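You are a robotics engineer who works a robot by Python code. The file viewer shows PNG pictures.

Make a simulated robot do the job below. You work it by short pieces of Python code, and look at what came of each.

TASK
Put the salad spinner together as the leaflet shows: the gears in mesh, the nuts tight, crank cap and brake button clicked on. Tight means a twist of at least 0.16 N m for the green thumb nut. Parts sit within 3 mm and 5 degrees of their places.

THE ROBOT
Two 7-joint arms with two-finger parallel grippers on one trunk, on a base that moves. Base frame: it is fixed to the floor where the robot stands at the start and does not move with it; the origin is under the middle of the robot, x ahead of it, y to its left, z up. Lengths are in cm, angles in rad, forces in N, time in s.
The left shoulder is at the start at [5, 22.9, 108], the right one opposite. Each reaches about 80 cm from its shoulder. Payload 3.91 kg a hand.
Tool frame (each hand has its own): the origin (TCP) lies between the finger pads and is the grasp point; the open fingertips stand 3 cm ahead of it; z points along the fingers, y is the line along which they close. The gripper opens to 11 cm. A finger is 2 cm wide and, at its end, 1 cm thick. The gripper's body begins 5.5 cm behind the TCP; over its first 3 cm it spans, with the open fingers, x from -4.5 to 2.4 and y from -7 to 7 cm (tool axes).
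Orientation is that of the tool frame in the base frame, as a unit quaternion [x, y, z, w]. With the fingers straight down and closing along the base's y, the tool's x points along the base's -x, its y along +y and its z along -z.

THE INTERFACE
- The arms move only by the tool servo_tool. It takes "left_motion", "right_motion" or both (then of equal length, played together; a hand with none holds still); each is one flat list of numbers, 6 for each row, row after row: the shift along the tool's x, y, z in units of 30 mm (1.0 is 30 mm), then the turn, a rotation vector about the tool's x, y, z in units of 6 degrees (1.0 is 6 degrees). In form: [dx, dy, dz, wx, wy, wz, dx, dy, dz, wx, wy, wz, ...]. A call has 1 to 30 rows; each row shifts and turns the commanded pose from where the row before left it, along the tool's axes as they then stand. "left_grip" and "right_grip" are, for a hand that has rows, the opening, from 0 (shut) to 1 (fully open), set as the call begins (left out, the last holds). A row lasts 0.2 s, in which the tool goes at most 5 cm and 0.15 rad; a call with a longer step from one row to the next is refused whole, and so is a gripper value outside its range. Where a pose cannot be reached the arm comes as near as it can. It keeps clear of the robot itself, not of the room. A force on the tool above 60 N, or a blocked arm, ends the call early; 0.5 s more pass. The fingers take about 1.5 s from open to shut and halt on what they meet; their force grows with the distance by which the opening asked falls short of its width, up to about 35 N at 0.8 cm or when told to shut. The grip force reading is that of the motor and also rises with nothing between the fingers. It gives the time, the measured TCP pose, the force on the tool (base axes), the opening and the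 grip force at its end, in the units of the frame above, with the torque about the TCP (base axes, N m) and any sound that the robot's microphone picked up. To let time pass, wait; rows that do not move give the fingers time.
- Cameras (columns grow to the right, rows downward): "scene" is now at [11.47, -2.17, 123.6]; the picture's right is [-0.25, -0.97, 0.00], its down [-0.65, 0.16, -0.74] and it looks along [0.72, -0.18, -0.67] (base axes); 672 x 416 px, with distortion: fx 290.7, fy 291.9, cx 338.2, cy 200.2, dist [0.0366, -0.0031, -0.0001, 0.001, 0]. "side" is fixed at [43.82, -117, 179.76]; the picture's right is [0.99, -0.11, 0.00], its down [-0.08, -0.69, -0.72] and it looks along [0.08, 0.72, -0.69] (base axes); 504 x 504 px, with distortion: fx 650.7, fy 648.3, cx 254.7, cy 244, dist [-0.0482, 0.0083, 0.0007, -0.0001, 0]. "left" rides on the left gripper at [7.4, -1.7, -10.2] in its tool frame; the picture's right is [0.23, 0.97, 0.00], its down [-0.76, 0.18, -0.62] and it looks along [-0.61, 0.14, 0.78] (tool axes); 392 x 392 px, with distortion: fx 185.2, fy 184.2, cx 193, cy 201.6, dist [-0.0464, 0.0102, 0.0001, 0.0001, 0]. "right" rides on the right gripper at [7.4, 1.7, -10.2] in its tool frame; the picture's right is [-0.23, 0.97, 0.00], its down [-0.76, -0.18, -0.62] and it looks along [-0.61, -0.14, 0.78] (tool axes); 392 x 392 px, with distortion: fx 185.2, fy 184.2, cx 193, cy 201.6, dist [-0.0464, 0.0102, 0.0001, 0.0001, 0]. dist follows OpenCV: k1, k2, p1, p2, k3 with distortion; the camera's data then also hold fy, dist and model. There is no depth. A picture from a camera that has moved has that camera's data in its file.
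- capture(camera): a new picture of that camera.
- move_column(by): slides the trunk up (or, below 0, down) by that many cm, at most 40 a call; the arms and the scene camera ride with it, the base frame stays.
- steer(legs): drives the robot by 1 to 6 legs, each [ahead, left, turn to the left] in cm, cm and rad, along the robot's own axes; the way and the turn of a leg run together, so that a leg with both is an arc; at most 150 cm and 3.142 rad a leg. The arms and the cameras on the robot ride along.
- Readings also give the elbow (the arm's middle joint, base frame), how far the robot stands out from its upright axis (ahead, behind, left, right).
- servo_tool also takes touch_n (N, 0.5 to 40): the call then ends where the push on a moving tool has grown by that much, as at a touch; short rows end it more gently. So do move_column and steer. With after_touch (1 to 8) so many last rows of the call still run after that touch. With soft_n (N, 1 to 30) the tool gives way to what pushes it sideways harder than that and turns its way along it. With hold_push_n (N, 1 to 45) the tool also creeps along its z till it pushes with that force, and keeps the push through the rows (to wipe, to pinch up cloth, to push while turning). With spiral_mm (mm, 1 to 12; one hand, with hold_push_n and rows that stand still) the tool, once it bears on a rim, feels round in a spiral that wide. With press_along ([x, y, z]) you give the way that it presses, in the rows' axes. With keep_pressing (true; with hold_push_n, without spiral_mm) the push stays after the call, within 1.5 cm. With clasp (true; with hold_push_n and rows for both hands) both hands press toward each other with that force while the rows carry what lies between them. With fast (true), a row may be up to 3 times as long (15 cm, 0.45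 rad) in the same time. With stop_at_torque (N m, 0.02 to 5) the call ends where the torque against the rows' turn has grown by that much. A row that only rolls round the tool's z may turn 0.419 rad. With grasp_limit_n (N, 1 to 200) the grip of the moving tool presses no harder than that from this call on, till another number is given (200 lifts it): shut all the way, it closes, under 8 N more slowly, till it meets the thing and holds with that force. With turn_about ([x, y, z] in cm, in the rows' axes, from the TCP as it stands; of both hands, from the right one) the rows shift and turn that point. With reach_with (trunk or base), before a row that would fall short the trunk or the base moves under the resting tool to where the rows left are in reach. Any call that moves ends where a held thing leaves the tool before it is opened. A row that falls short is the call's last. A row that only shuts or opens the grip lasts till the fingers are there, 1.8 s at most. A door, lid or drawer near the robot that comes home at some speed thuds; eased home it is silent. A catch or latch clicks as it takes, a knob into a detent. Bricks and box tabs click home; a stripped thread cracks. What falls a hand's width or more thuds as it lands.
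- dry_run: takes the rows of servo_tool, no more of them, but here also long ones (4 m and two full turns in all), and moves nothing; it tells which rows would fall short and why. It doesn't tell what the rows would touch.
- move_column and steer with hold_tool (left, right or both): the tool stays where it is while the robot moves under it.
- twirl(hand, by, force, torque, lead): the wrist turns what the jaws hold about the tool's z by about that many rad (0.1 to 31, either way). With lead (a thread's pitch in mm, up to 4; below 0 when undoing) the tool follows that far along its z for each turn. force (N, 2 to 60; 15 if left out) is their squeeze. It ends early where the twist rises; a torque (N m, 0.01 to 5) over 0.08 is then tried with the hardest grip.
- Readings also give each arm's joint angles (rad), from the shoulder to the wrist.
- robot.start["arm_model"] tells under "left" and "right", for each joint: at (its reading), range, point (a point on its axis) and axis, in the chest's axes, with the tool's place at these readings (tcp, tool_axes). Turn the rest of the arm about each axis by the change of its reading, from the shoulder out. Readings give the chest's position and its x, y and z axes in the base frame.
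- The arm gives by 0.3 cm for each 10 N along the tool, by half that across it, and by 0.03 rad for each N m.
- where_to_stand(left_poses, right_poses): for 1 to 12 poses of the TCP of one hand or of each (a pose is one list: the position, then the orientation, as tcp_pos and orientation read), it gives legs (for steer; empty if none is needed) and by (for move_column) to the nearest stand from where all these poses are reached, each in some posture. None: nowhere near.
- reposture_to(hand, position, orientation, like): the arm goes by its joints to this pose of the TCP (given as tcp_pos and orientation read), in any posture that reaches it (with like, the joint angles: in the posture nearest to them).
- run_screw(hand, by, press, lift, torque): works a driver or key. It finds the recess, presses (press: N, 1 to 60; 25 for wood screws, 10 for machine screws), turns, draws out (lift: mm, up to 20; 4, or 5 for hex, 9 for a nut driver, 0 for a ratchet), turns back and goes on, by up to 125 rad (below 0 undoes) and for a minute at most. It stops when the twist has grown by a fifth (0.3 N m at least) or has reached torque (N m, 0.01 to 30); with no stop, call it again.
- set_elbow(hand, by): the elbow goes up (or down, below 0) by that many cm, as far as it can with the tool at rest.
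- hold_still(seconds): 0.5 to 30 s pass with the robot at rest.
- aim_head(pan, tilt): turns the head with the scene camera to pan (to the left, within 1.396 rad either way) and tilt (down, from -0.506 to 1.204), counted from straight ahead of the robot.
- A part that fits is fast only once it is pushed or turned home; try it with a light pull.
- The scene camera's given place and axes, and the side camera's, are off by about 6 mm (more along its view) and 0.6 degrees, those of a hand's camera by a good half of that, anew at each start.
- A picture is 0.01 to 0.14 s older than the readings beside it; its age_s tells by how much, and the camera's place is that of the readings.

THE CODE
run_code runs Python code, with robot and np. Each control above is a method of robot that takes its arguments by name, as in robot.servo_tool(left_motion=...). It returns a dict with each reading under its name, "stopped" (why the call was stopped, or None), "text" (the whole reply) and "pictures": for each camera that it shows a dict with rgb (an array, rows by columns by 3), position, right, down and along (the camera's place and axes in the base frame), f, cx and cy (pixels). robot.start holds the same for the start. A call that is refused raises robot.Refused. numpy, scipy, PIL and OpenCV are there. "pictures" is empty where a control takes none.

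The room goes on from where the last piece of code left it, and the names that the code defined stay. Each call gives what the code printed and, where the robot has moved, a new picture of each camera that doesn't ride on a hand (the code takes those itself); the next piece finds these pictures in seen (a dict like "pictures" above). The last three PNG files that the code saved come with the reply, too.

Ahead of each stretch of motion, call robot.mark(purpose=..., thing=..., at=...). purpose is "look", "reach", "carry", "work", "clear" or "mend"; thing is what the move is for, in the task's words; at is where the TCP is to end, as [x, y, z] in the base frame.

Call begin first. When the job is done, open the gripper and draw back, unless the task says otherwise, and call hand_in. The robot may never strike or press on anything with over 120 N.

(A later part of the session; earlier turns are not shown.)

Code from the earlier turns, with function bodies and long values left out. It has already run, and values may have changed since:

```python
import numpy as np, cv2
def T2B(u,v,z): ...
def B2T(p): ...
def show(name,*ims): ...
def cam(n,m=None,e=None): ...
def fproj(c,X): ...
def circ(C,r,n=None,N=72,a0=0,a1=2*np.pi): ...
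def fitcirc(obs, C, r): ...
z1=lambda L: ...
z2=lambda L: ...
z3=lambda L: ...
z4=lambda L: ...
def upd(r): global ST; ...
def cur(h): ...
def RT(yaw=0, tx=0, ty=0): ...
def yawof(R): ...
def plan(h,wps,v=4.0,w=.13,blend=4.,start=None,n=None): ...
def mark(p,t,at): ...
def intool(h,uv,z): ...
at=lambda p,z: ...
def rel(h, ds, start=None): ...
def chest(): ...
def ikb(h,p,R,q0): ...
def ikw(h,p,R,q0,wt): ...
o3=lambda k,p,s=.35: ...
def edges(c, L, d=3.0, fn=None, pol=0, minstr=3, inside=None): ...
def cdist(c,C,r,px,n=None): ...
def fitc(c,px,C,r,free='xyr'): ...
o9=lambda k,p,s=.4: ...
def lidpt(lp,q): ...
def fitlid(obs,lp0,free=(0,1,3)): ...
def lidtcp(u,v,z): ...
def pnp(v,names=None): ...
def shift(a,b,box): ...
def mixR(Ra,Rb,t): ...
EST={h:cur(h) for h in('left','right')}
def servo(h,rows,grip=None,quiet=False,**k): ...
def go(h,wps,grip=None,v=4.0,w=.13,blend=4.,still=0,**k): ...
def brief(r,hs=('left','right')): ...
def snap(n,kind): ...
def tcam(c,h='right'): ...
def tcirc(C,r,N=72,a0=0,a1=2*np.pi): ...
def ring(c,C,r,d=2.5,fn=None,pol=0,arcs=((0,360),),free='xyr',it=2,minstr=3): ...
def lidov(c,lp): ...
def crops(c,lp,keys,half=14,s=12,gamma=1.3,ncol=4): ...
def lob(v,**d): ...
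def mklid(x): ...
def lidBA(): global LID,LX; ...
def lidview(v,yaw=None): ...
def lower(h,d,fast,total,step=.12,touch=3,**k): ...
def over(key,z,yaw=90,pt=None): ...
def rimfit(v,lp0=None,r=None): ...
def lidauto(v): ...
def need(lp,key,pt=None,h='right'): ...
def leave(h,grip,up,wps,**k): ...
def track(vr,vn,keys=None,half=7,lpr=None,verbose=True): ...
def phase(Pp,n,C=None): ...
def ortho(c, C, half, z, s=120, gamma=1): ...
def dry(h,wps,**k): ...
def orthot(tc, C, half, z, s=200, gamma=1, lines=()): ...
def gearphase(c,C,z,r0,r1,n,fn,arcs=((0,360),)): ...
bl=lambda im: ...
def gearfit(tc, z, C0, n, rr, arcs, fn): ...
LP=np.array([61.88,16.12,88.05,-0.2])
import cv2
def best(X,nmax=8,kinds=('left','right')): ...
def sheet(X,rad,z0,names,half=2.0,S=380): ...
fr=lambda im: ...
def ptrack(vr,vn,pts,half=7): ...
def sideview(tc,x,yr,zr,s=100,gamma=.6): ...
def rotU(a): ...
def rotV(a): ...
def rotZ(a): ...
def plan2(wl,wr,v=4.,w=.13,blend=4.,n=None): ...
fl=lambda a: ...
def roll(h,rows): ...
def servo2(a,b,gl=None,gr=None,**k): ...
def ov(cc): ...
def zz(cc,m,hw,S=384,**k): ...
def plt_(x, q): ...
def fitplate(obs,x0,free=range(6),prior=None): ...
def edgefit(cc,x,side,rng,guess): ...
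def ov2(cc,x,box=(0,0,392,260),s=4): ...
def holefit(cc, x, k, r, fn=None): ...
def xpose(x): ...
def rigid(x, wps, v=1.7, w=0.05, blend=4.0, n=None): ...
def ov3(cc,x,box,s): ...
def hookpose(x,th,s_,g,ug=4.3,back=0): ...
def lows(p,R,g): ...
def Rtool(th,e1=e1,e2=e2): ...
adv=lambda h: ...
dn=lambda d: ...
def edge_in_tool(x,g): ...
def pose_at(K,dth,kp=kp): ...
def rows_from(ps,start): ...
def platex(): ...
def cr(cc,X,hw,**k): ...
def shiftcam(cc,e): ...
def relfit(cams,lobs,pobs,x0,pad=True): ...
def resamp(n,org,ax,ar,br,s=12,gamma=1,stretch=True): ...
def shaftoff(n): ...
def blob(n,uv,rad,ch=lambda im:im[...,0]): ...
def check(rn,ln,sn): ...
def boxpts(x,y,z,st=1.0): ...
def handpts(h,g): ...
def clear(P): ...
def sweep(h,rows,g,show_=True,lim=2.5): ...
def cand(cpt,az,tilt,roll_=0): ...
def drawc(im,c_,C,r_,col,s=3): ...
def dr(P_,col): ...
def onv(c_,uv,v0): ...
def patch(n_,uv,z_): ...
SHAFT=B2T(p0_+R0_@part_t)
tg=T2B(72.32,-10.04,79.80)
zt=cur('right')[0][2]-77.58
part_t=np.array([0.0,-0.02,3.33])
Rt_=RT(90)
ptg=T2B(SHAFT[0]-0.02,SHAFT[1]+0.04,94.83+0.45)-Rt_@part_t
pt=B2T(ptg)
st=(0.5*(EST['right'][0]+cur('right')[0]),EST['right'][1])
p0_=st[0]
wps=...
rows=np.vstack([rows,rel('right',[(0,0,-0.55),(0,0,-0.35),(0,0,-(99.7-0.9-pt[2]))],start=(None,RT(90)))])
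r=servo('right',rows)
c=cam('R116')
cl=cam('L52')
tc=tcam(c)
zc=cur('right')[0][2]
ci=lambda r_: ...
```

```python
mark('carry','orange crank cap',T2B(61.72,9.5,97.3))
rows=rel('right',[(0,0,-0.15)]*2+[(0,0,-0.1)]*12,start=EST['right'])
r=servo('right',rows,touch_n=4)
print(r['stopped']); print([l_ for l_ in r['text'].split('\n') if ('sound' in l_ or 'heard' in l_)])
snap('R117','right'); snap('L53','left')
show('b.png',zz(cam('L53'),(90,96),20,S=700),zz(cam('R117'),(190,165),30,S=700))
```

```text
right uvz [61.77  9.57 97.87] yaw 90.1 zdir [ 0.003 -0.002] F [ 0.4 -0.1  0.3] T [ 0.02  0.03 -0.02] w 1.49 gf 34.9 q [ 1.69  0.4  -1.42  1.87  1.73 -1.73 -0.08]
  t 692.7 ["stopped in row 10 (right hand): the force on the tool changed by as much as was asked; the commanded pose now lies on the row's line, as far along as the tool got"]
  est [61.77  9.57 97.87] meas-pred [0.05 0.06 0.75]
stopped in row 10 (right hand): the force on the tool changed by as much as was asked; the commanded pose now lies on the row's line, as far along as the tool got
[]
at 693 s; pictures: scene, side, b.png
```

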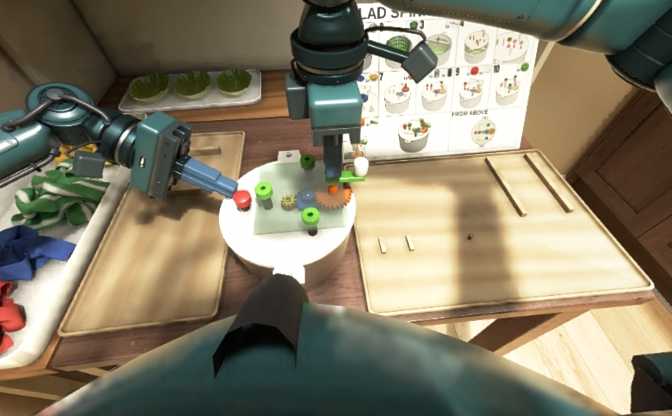

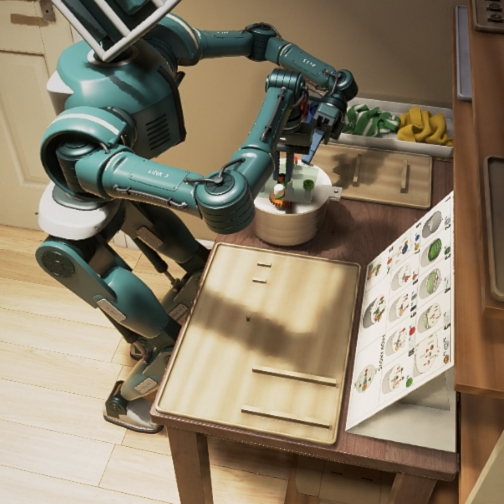

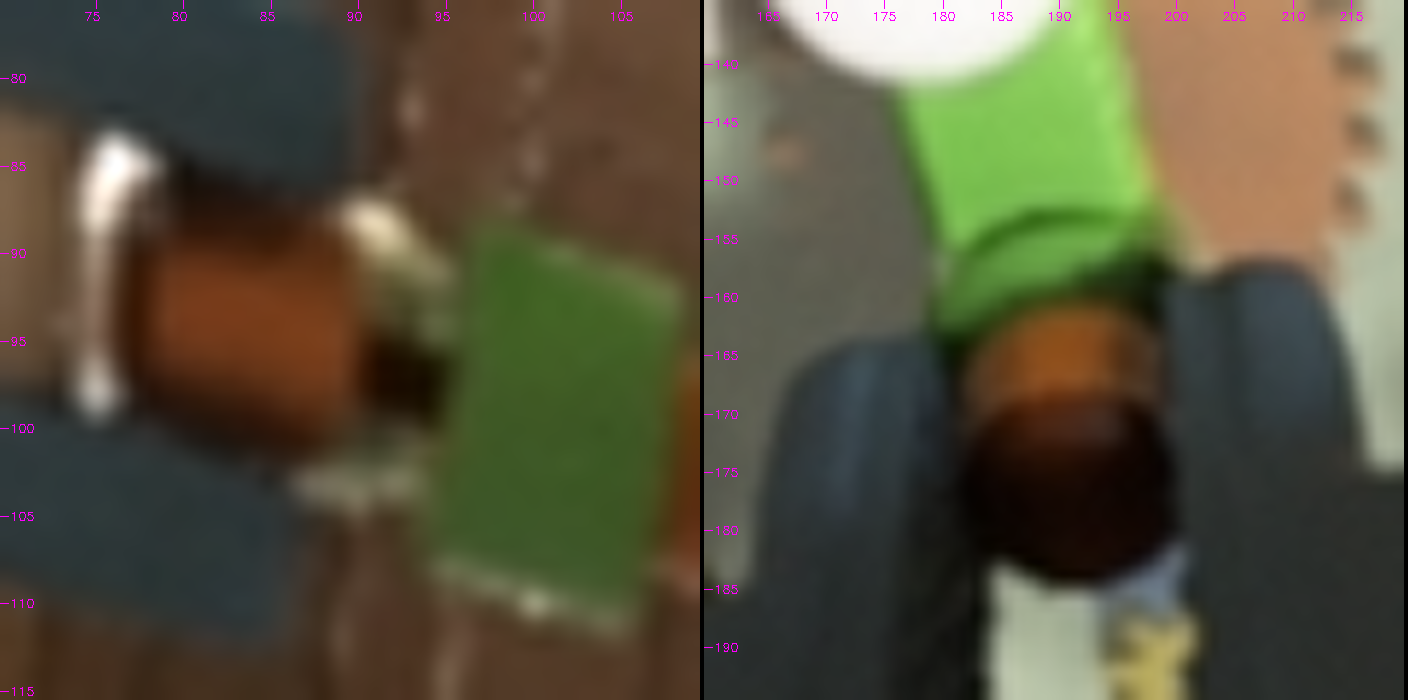

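```python
mark('work','orange crank cap',T2B(61.77,9.56,97.3))
rows=rel('right',[(0,0,-0.1)]*14,start=EST['right'])
r=servo('right',rows,touch_n=20)
print(r['text'][-420:]); print([l_ for l_ in r['text'].split('\n') if ('force' in l_ or 'sound' in l_ or 'heard' in l_ or 'press' in l_)])
snap('R118','right'); snap('L54','left')
show('b.png',zz(cam('L54'),(90,96),20,S=700),zz(cam('R118'),(190,165),30,S=700))
```

```text
right uvz [61.68  9.45 97.24] yaw 90.1 zdir [0.009 0.006] F [ 1.4  0.9 17.1] T [-0.    0.03 -0.01] w 1.49 gf 34.7 q [ 1.68  0.4  -1.42  1.87  1.71 -1.72 -0.08]
  t 695.7 ['heard: snap']
  est [61.68  9.45 97.24] meas-pred [-0.09 -0.11  0.77]
 1.712, -1.716, -0.08]
right_elbow: [47.88, -36.82, 111.41]
right joints allow a turn about the tool's z of: [3.142, -2.793]
trunk travel left (down, up): [-30.1, 20.2]
robot x, y, heading: [26.34, 5.32, -0.321]
stands out: [52.5, 29.5, 53.6, 39.1]
chest position: [25.91, 5.22, 108.09]
chest axes: [[0.9499, -0.3125, 0.0016], [0.3125, 0.9499, 0.0001], [-0.0015, 0.0004, 1.0]]
head pan, tilt: [-0.119, 0.878]
heard: snap
['left_wrist_force: [-0.2, -1.0, 9.3]', 'left_still pressing with: 9', 'left_gripper_force: 26.7', 'right_wrist_force: [1.6, 0.4, 17.1]', 'right_gripper_force: 34.7', 'heard: snap']
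at 696 s; pictures: scene, side, b.png
```

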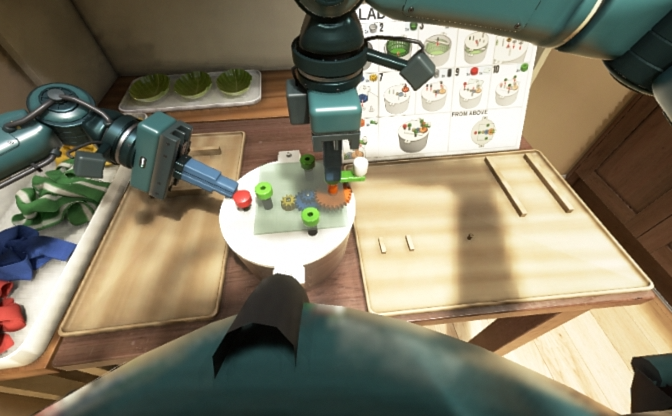

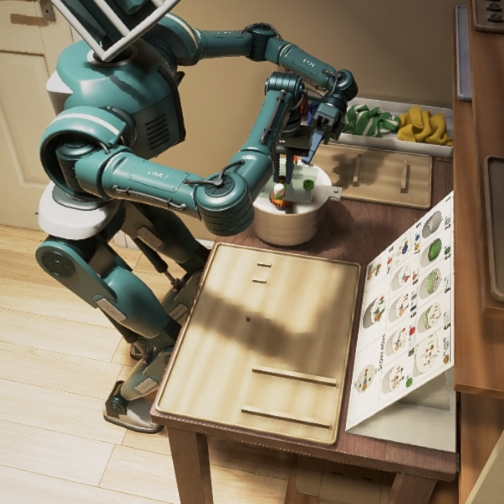

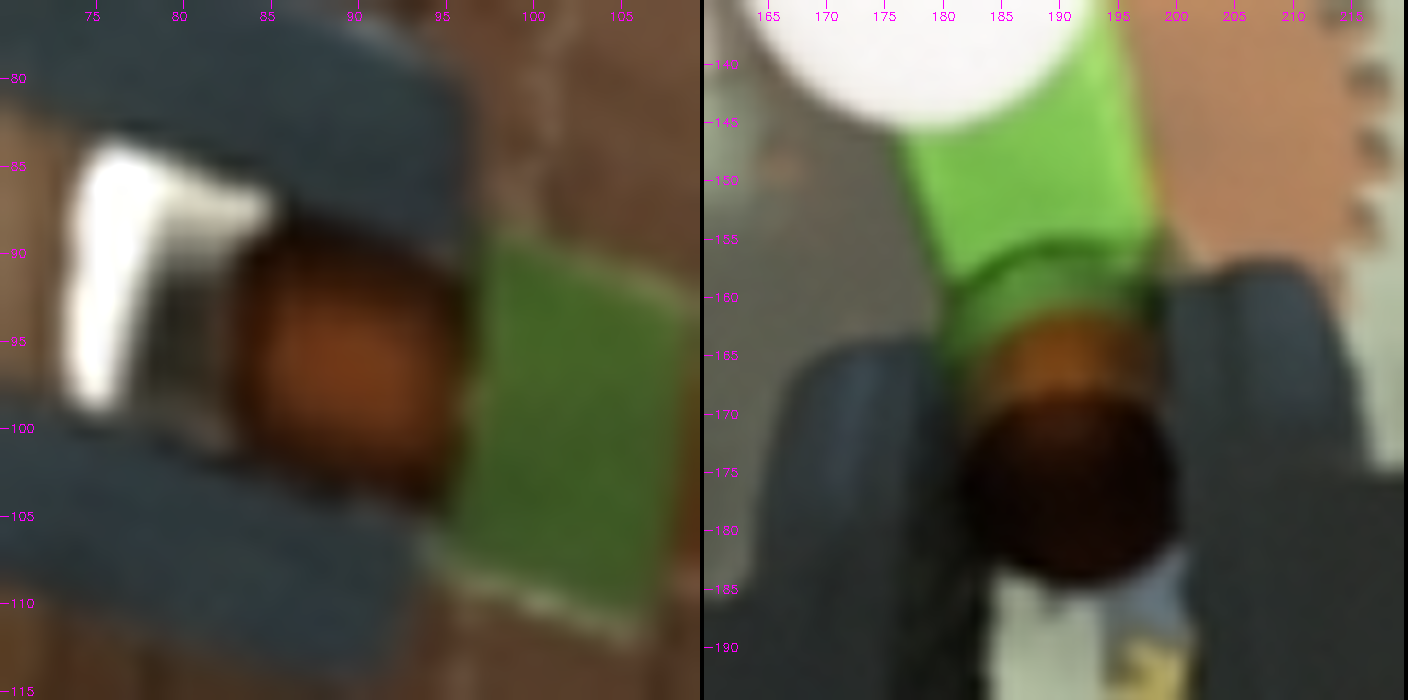

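```python
mark('work','orange crank cap',T2B(61.72,9.5,97.5))
r=servo('right',rel('right',[(0,0,0.4),(0,0,0.35)],start=EST['right']))
EST['right']=cur('right')
r=servo('right',rel('right',[(0,0,0.08)]*6,start=EST['right']),touch_n=3)
print(r['stopped']); print([l_ for l_ in r['text'].split('\n') if ('force' in l_ or 'sound' in l_ or 'heard' in l_ or 'press' in l_)])
snap('R119','right'); snap('L55','left')
show('b.png',zz(cam('L55'),(90,96),20,S=700),zz(cam('R119'),(190,165),30,S=700))
```

```text
right uvz [61.67  9.42 97.25] yaw 90.1 zdir [0.006 0.005] F [1.5 1.5 1.9] T [ 0.14 -0.08  0.02] w 1.49 gf 35.6 q [ 1.68  0.41 -1.42  1.88  1.72 -1.72 -0.08]
  t 696.5 []
  est [61.67  9.42 97.25] meas-pred [-0.01 -0.03 -0.74]
right uvz [61.72  9.64 97.42] yaw 90.1 zdir [ 0.002 -0.001] F [ 1.   0.4 -1.2] T [-0.01 -0.1   0.  ] w 1.49 gf 34.7 q [ 1.68  0.4  -1.42  1.87  1.72 -1.73 -0.08]
  t 698.2 ["stopped in row 6 (right hand): the force on the tool changed by as much as was asked; the commanded pose now lies on the row's line, as far along as the tool got"]
  est [61.72  9.64 97.42] meas-pred [ 0.05  0.22 -0.31]
stopped in row 6 (right hand): the force on the tool changed by as much as was asked; the commanded pose now lies on the row's line, as far along as the tool got
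['left_wrist_force: [-0.7, 1.0, 8.6]', 'left_still pressing with: 9', 'left_gripper_force: 27.5', 'right_wrist_force: [1.1, 0.1, -1.2]', 'right_gripper_force: 34.7', "stopped in row 6 (right hand): the force on the tool changed by as much as was asked; the commanded pose now lies on the row's line, as far along as the tool got"]
at 698 s; pictures: scene, side, b.png
```

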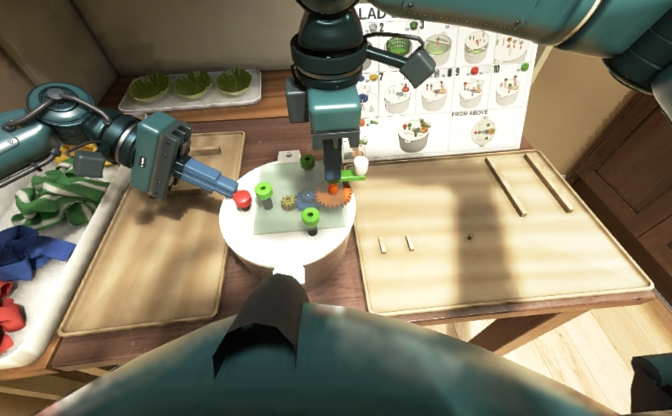

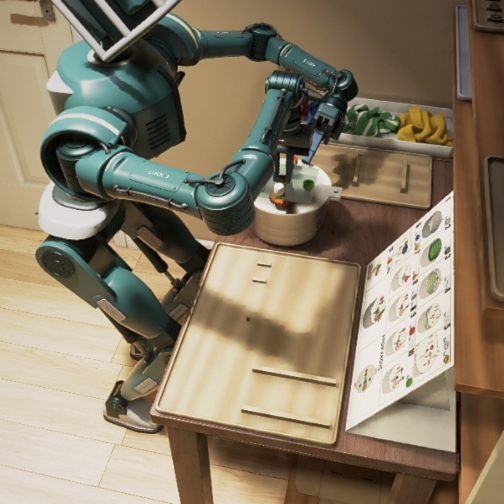

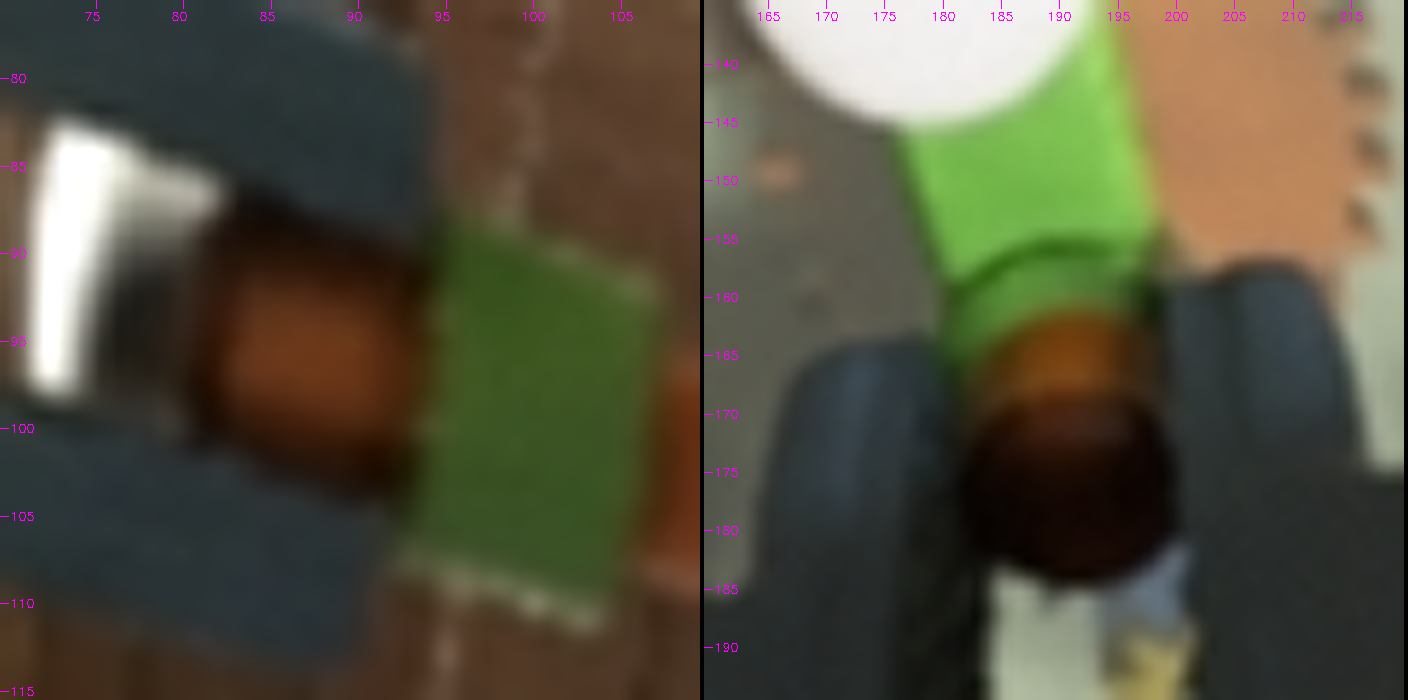

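```python
EST['right']=cur('right'); EST['left']=cur('left')
pr,Rr=EST['right']; pl,Rl_=EST['left']
a1=rel('left',[(0,0,0.3),(0,0.2,1.2),(0,0.4,1.6)],start=EST['left'])
b1=rel('right',[(0,-0.08,-0.12),(0,0,0),(0,0,0)],start=EST['right'])
pl1=pl+T2B(0,0.6,3.1)-T2B(0,0,0); pr1=pr+T2B(0,-0.08,-0.12)-T2B(0,0,0)
print(B2T(pl1),B2T(pr1))
finL=T2B(62.5,30.5,102.0); finR=T2B(60.0,-7.0,106.0)
a2=plan('left',[(finL,Rl_)],start=(pl1,Rl_),n=9)
b2=plan('right',[(pr1+np.array([0,0,6.0]),Rr),(finR,Rr)],start=(pr1,Rr),blend=3.0,n=9)
print(np.array(a2).shape,np.array(b2).shape)
sweep('right',np.vstack([b1,b2]),3.0,lim=2.2)
print(roll('left',np.vstack([a1,a2])))
print(robot.dry_run(left_motion=fl(np.vstack([a1,a2])),right_motion=fl(np.vstack([b1,b2])))['text'][:400])
```

```text
[65.332 27.097 93.49 ] [61.722  9.558 97.3  ]
(9, 6) (9, 6)
0 [61.7  9.6 97.3] fingers {'shaft': 0.6, 'knob': 2.1} body {}
1 [61.7  9.6 97.3] fingers {'shaft': 0.6, 'knob': 2.1} body {}
2 [61.7  9.6 97.3] fingers {'shaft': 0.6, 'knob': 2.1} body {}
3 [61.7  9.6 98.7] fingers {'shaft': 1.1, 'knob': 2.1} body {}
4 [ 61.7   9.4 101.5] fingers {} body {}
5 [ 61.5   7.6 103.5] fingers {} body {}
6 [ 61.2   4.9 104.1] fingers {} body {}
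7 [ 60.9   2.1 104.5] fingers {} body {}
8 [ 60.7  -0.6 105. ] fingers {} body {}
9 [ 60.4  -3.4 105.4] fingers {} body {}
10 [ 60.1  -5.9 105.8] fingers {} body {}
11 [ 60.  -7. 106.] fingers {} body {}
[[ 65.332  26.497  90.69 ]
 [ 65.332  26.697  91.89 ]
 [ 65.332  27.097  93.49 ]
 [ 65.151  27.315  94.036]
 [ 64.788  27.752  95.127]
 [ 64.425  28.188  96.218]
 [ 64.061  28.624  97.309]
 [ 63.698  29.06   98.4  ]
 [ 63.335  29.497  99.491]
 [ 62.972  29.933 100.582]
 [ 62.645  30.325 101.564]
 [ 62.5    30.5   102.   ]]
every row is in reach
at 698 s; pictures: scene, side
```

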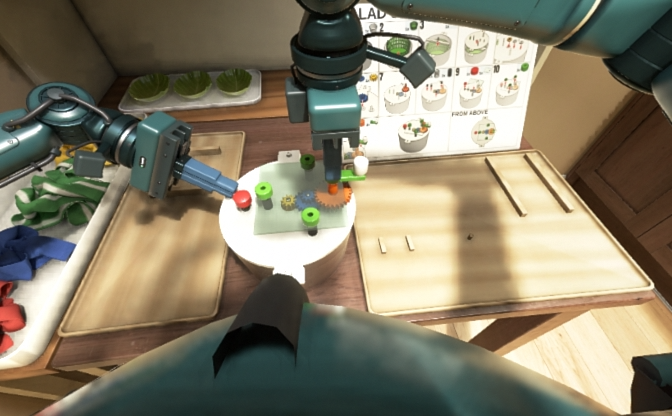

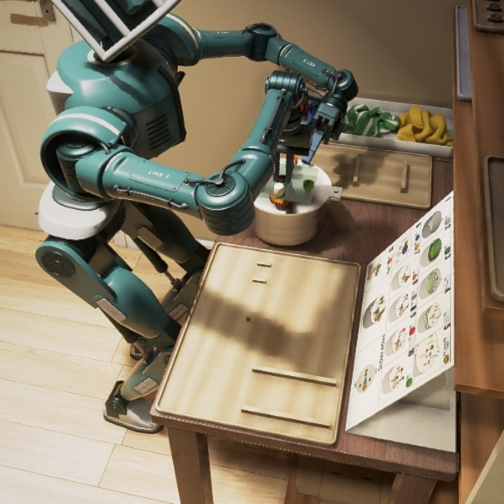

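```python
mark('clear','salad spinner',finR)
r=servo2(a1,b1,gr=3.0)
assert r['stopped'] is None and r['right_grip_width']>2.4, r['text']
r=servo2(a2,b2,gl=4.0,gr=4.0)
print(r['stopped'], [l_ for l_ in r['text'].split('\n') if ('heard' in l_ or 'press' in l_ or 'elbow' in l_)])
snap('R120','right'); snap('L56','left'); snap('S34','scene'); snap('D8','side')
show('a.png',zz(cam('S34'),(295,205),80,S=900),zz(cam('D8'),(288,195),55,S=900))
show('b.png',cv2.resize(cam('L56')['rgb'],(900,900),interpolation=cv2.INTER_CUBIC),cv2.resize(cam('R120')['rgb'],(900,900),interpolation=cv2.INTER_CUBIC))
```

```text
left est [65.33 27.12 93.39] meas-pred [ 0.01  0.08 -0.33]
right est [61.71  9.48 97.28] meas-pred [-0.06 -0.26 -0.05]
left uvz [65.34 27.17 93.16] yaw -10.3 zdir [-0.266 -0.836] F [ 0.4  0.1 -0.6] T [ 0.   -0.03  0.01] w 0.0 gf 27.2 q [ 1.13  0.95 -1.16  1.7  -0.79  1.28 -2.62]
right uvz [61.67  9.3  97.25] yaw 90.1 zdir [0. 0.] F [-1.1 -0.1  0.2] T [-0.02  0.    0.  ] w 2.99 gf 0.0 q [ 1.68  0.41 -1.42  1.87  1.72 -1.72 -0.08]
  t 699.1 []
left est [ 62.48  30.47 101.84] meas-pred [-0.08 -0.09 -0.24]
right est [ 60.    -7.11 105.98] meas-pred [ 0.05 -0.1  -0.  ]
left uvz [ 62.43  30.41 101.67] yaw -10.3 zdir [-0.266 -0.836] F [0.5 0.5 0.4] T [ 0.01 -0.02  0.  ] w 4.0 gf 0.1 q [ 1.24  1.08 -1.07  1.81 -0.68  1.38 -2.49]
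right uvz [ 60.04  -7.18 105.98] yaw 90.1 zdir [-0.     0.003] F [-0.3 -0.7 -0.1] T [0.02 0.03 0.02] w 3.98 gf 0.0 q [ 1.97  0.92 -1.46  2.01  1.98 -1.84 -0.4 ]
  t 701.4 []
None ['left_elbow: [61.05, 45.71, 103.93]', 'right_elbow: [34.44, -46.13, 116.4]']
at 701 s; pictures: scene, side, a.png, b.png
```

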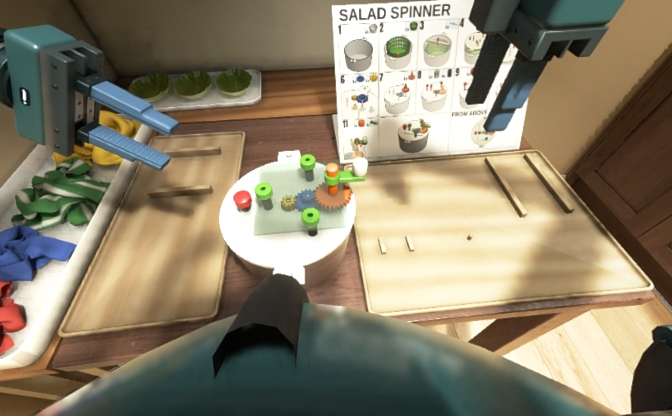

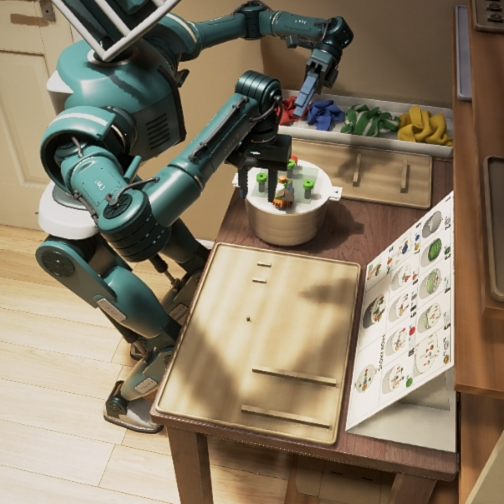

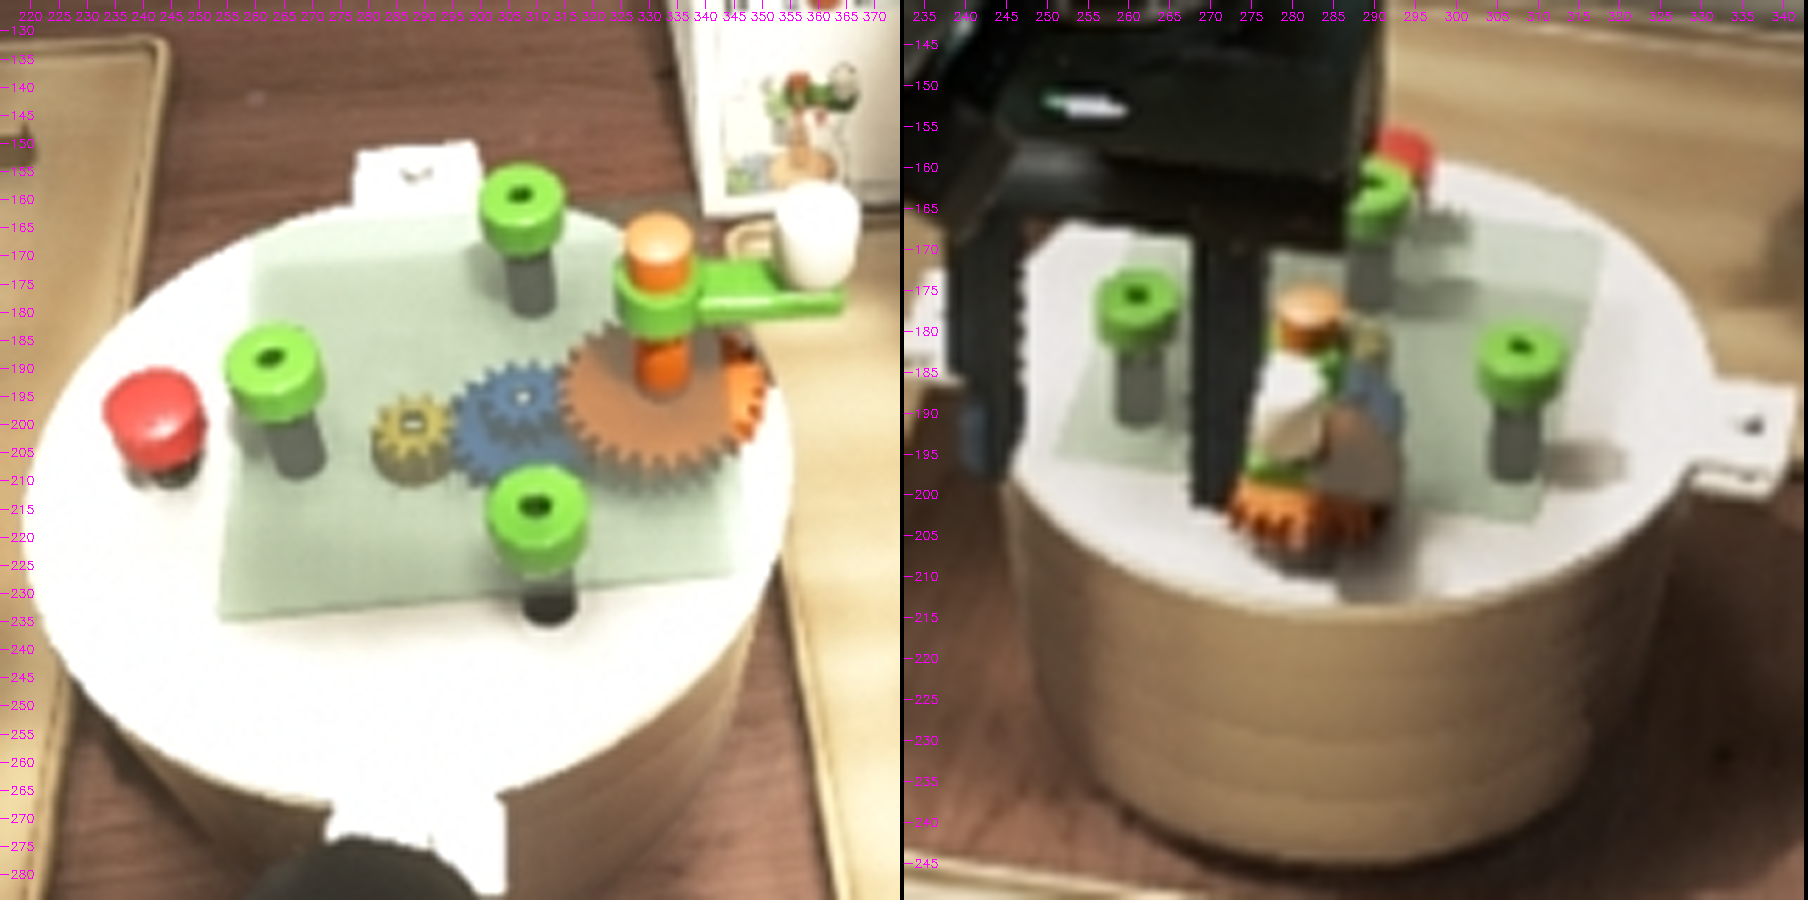

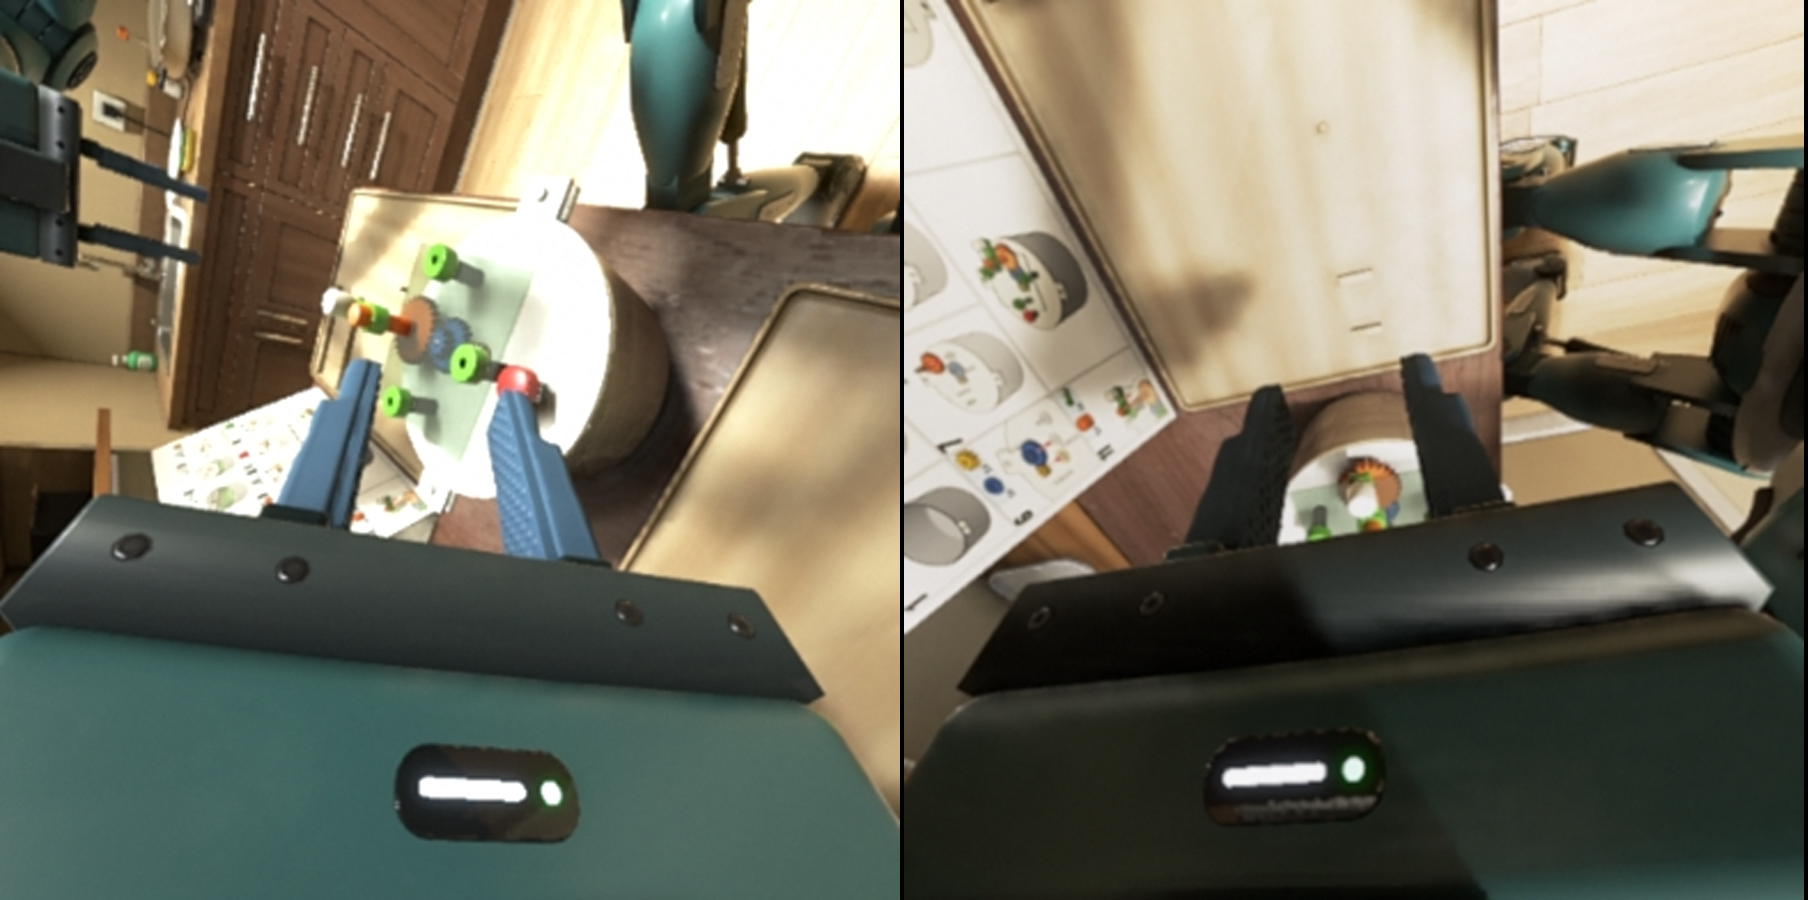

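```python
cg=(LP[0],LP[1]-3.6)
show('a.png',ortho(cam('R106'),cg,5.2,89.7,s=85),ortho(cam('S34'),cg,5.2,89.7,s=85))
show('b.png',*[ortho(cam(n_),(LP[0],LP[1]-5.5),4.5,89.9,s=80) for n_ in ('S32','S34')])
show('c.png',cr(cam('L56'),T2B(61.8,9.5,93.3),22),cr(cam('L56'),T2B(61.9,22.3,89.5),22))
```

```text
at 701 s; pictures: a.png, b.png, c.png
```

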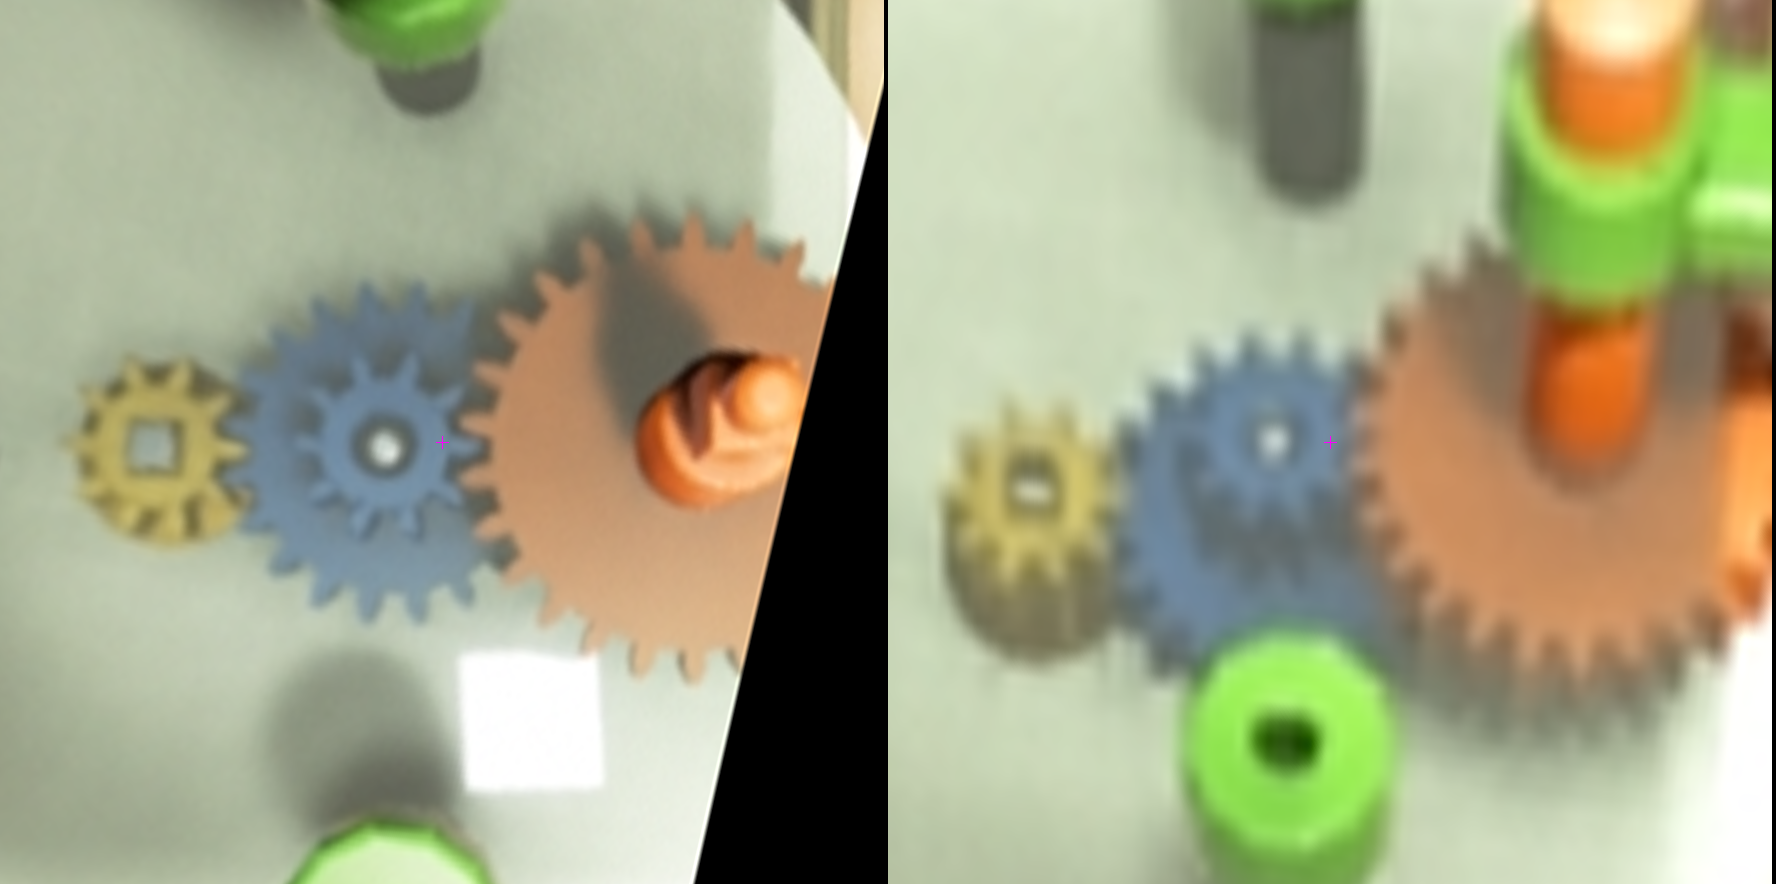

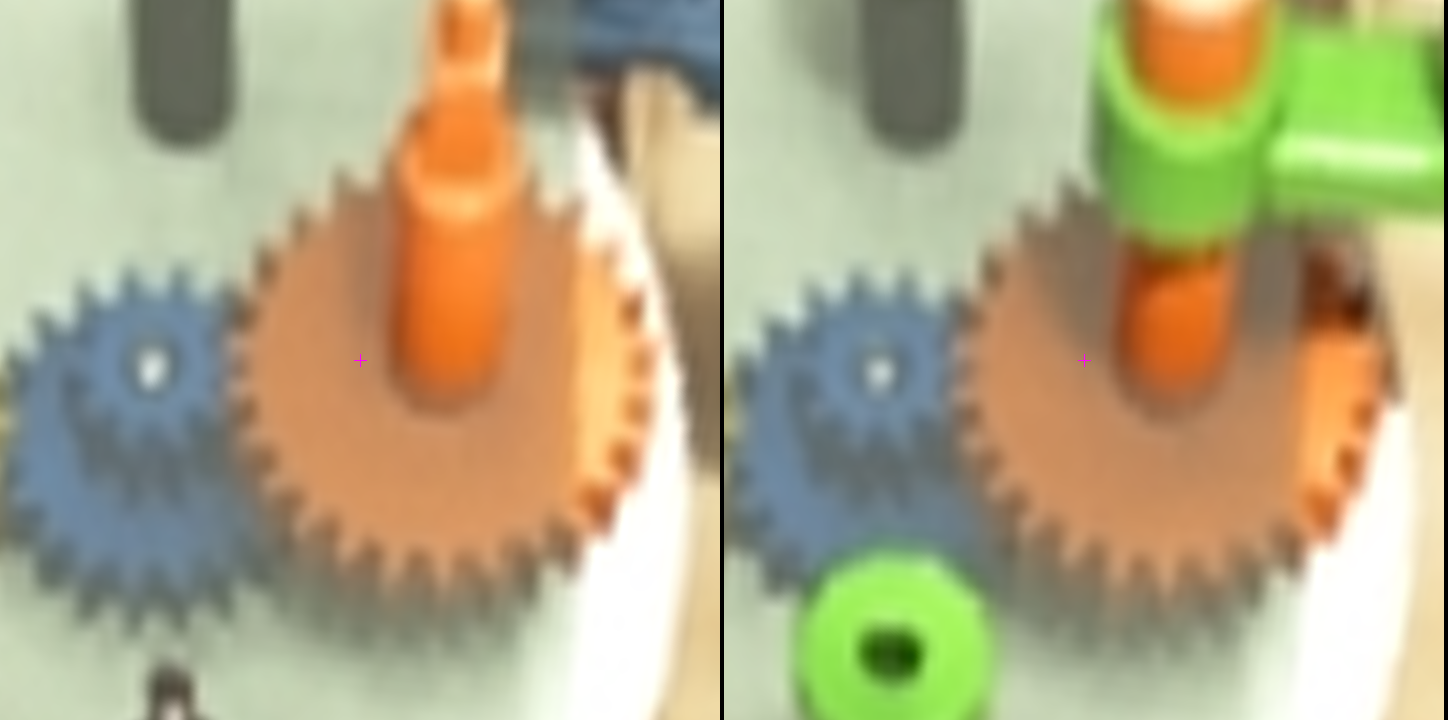

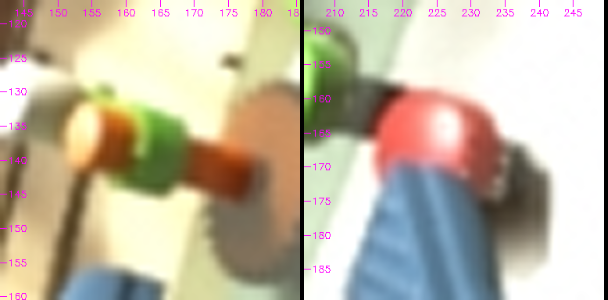

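Request:
hand_in()

```text
Handed in.
```

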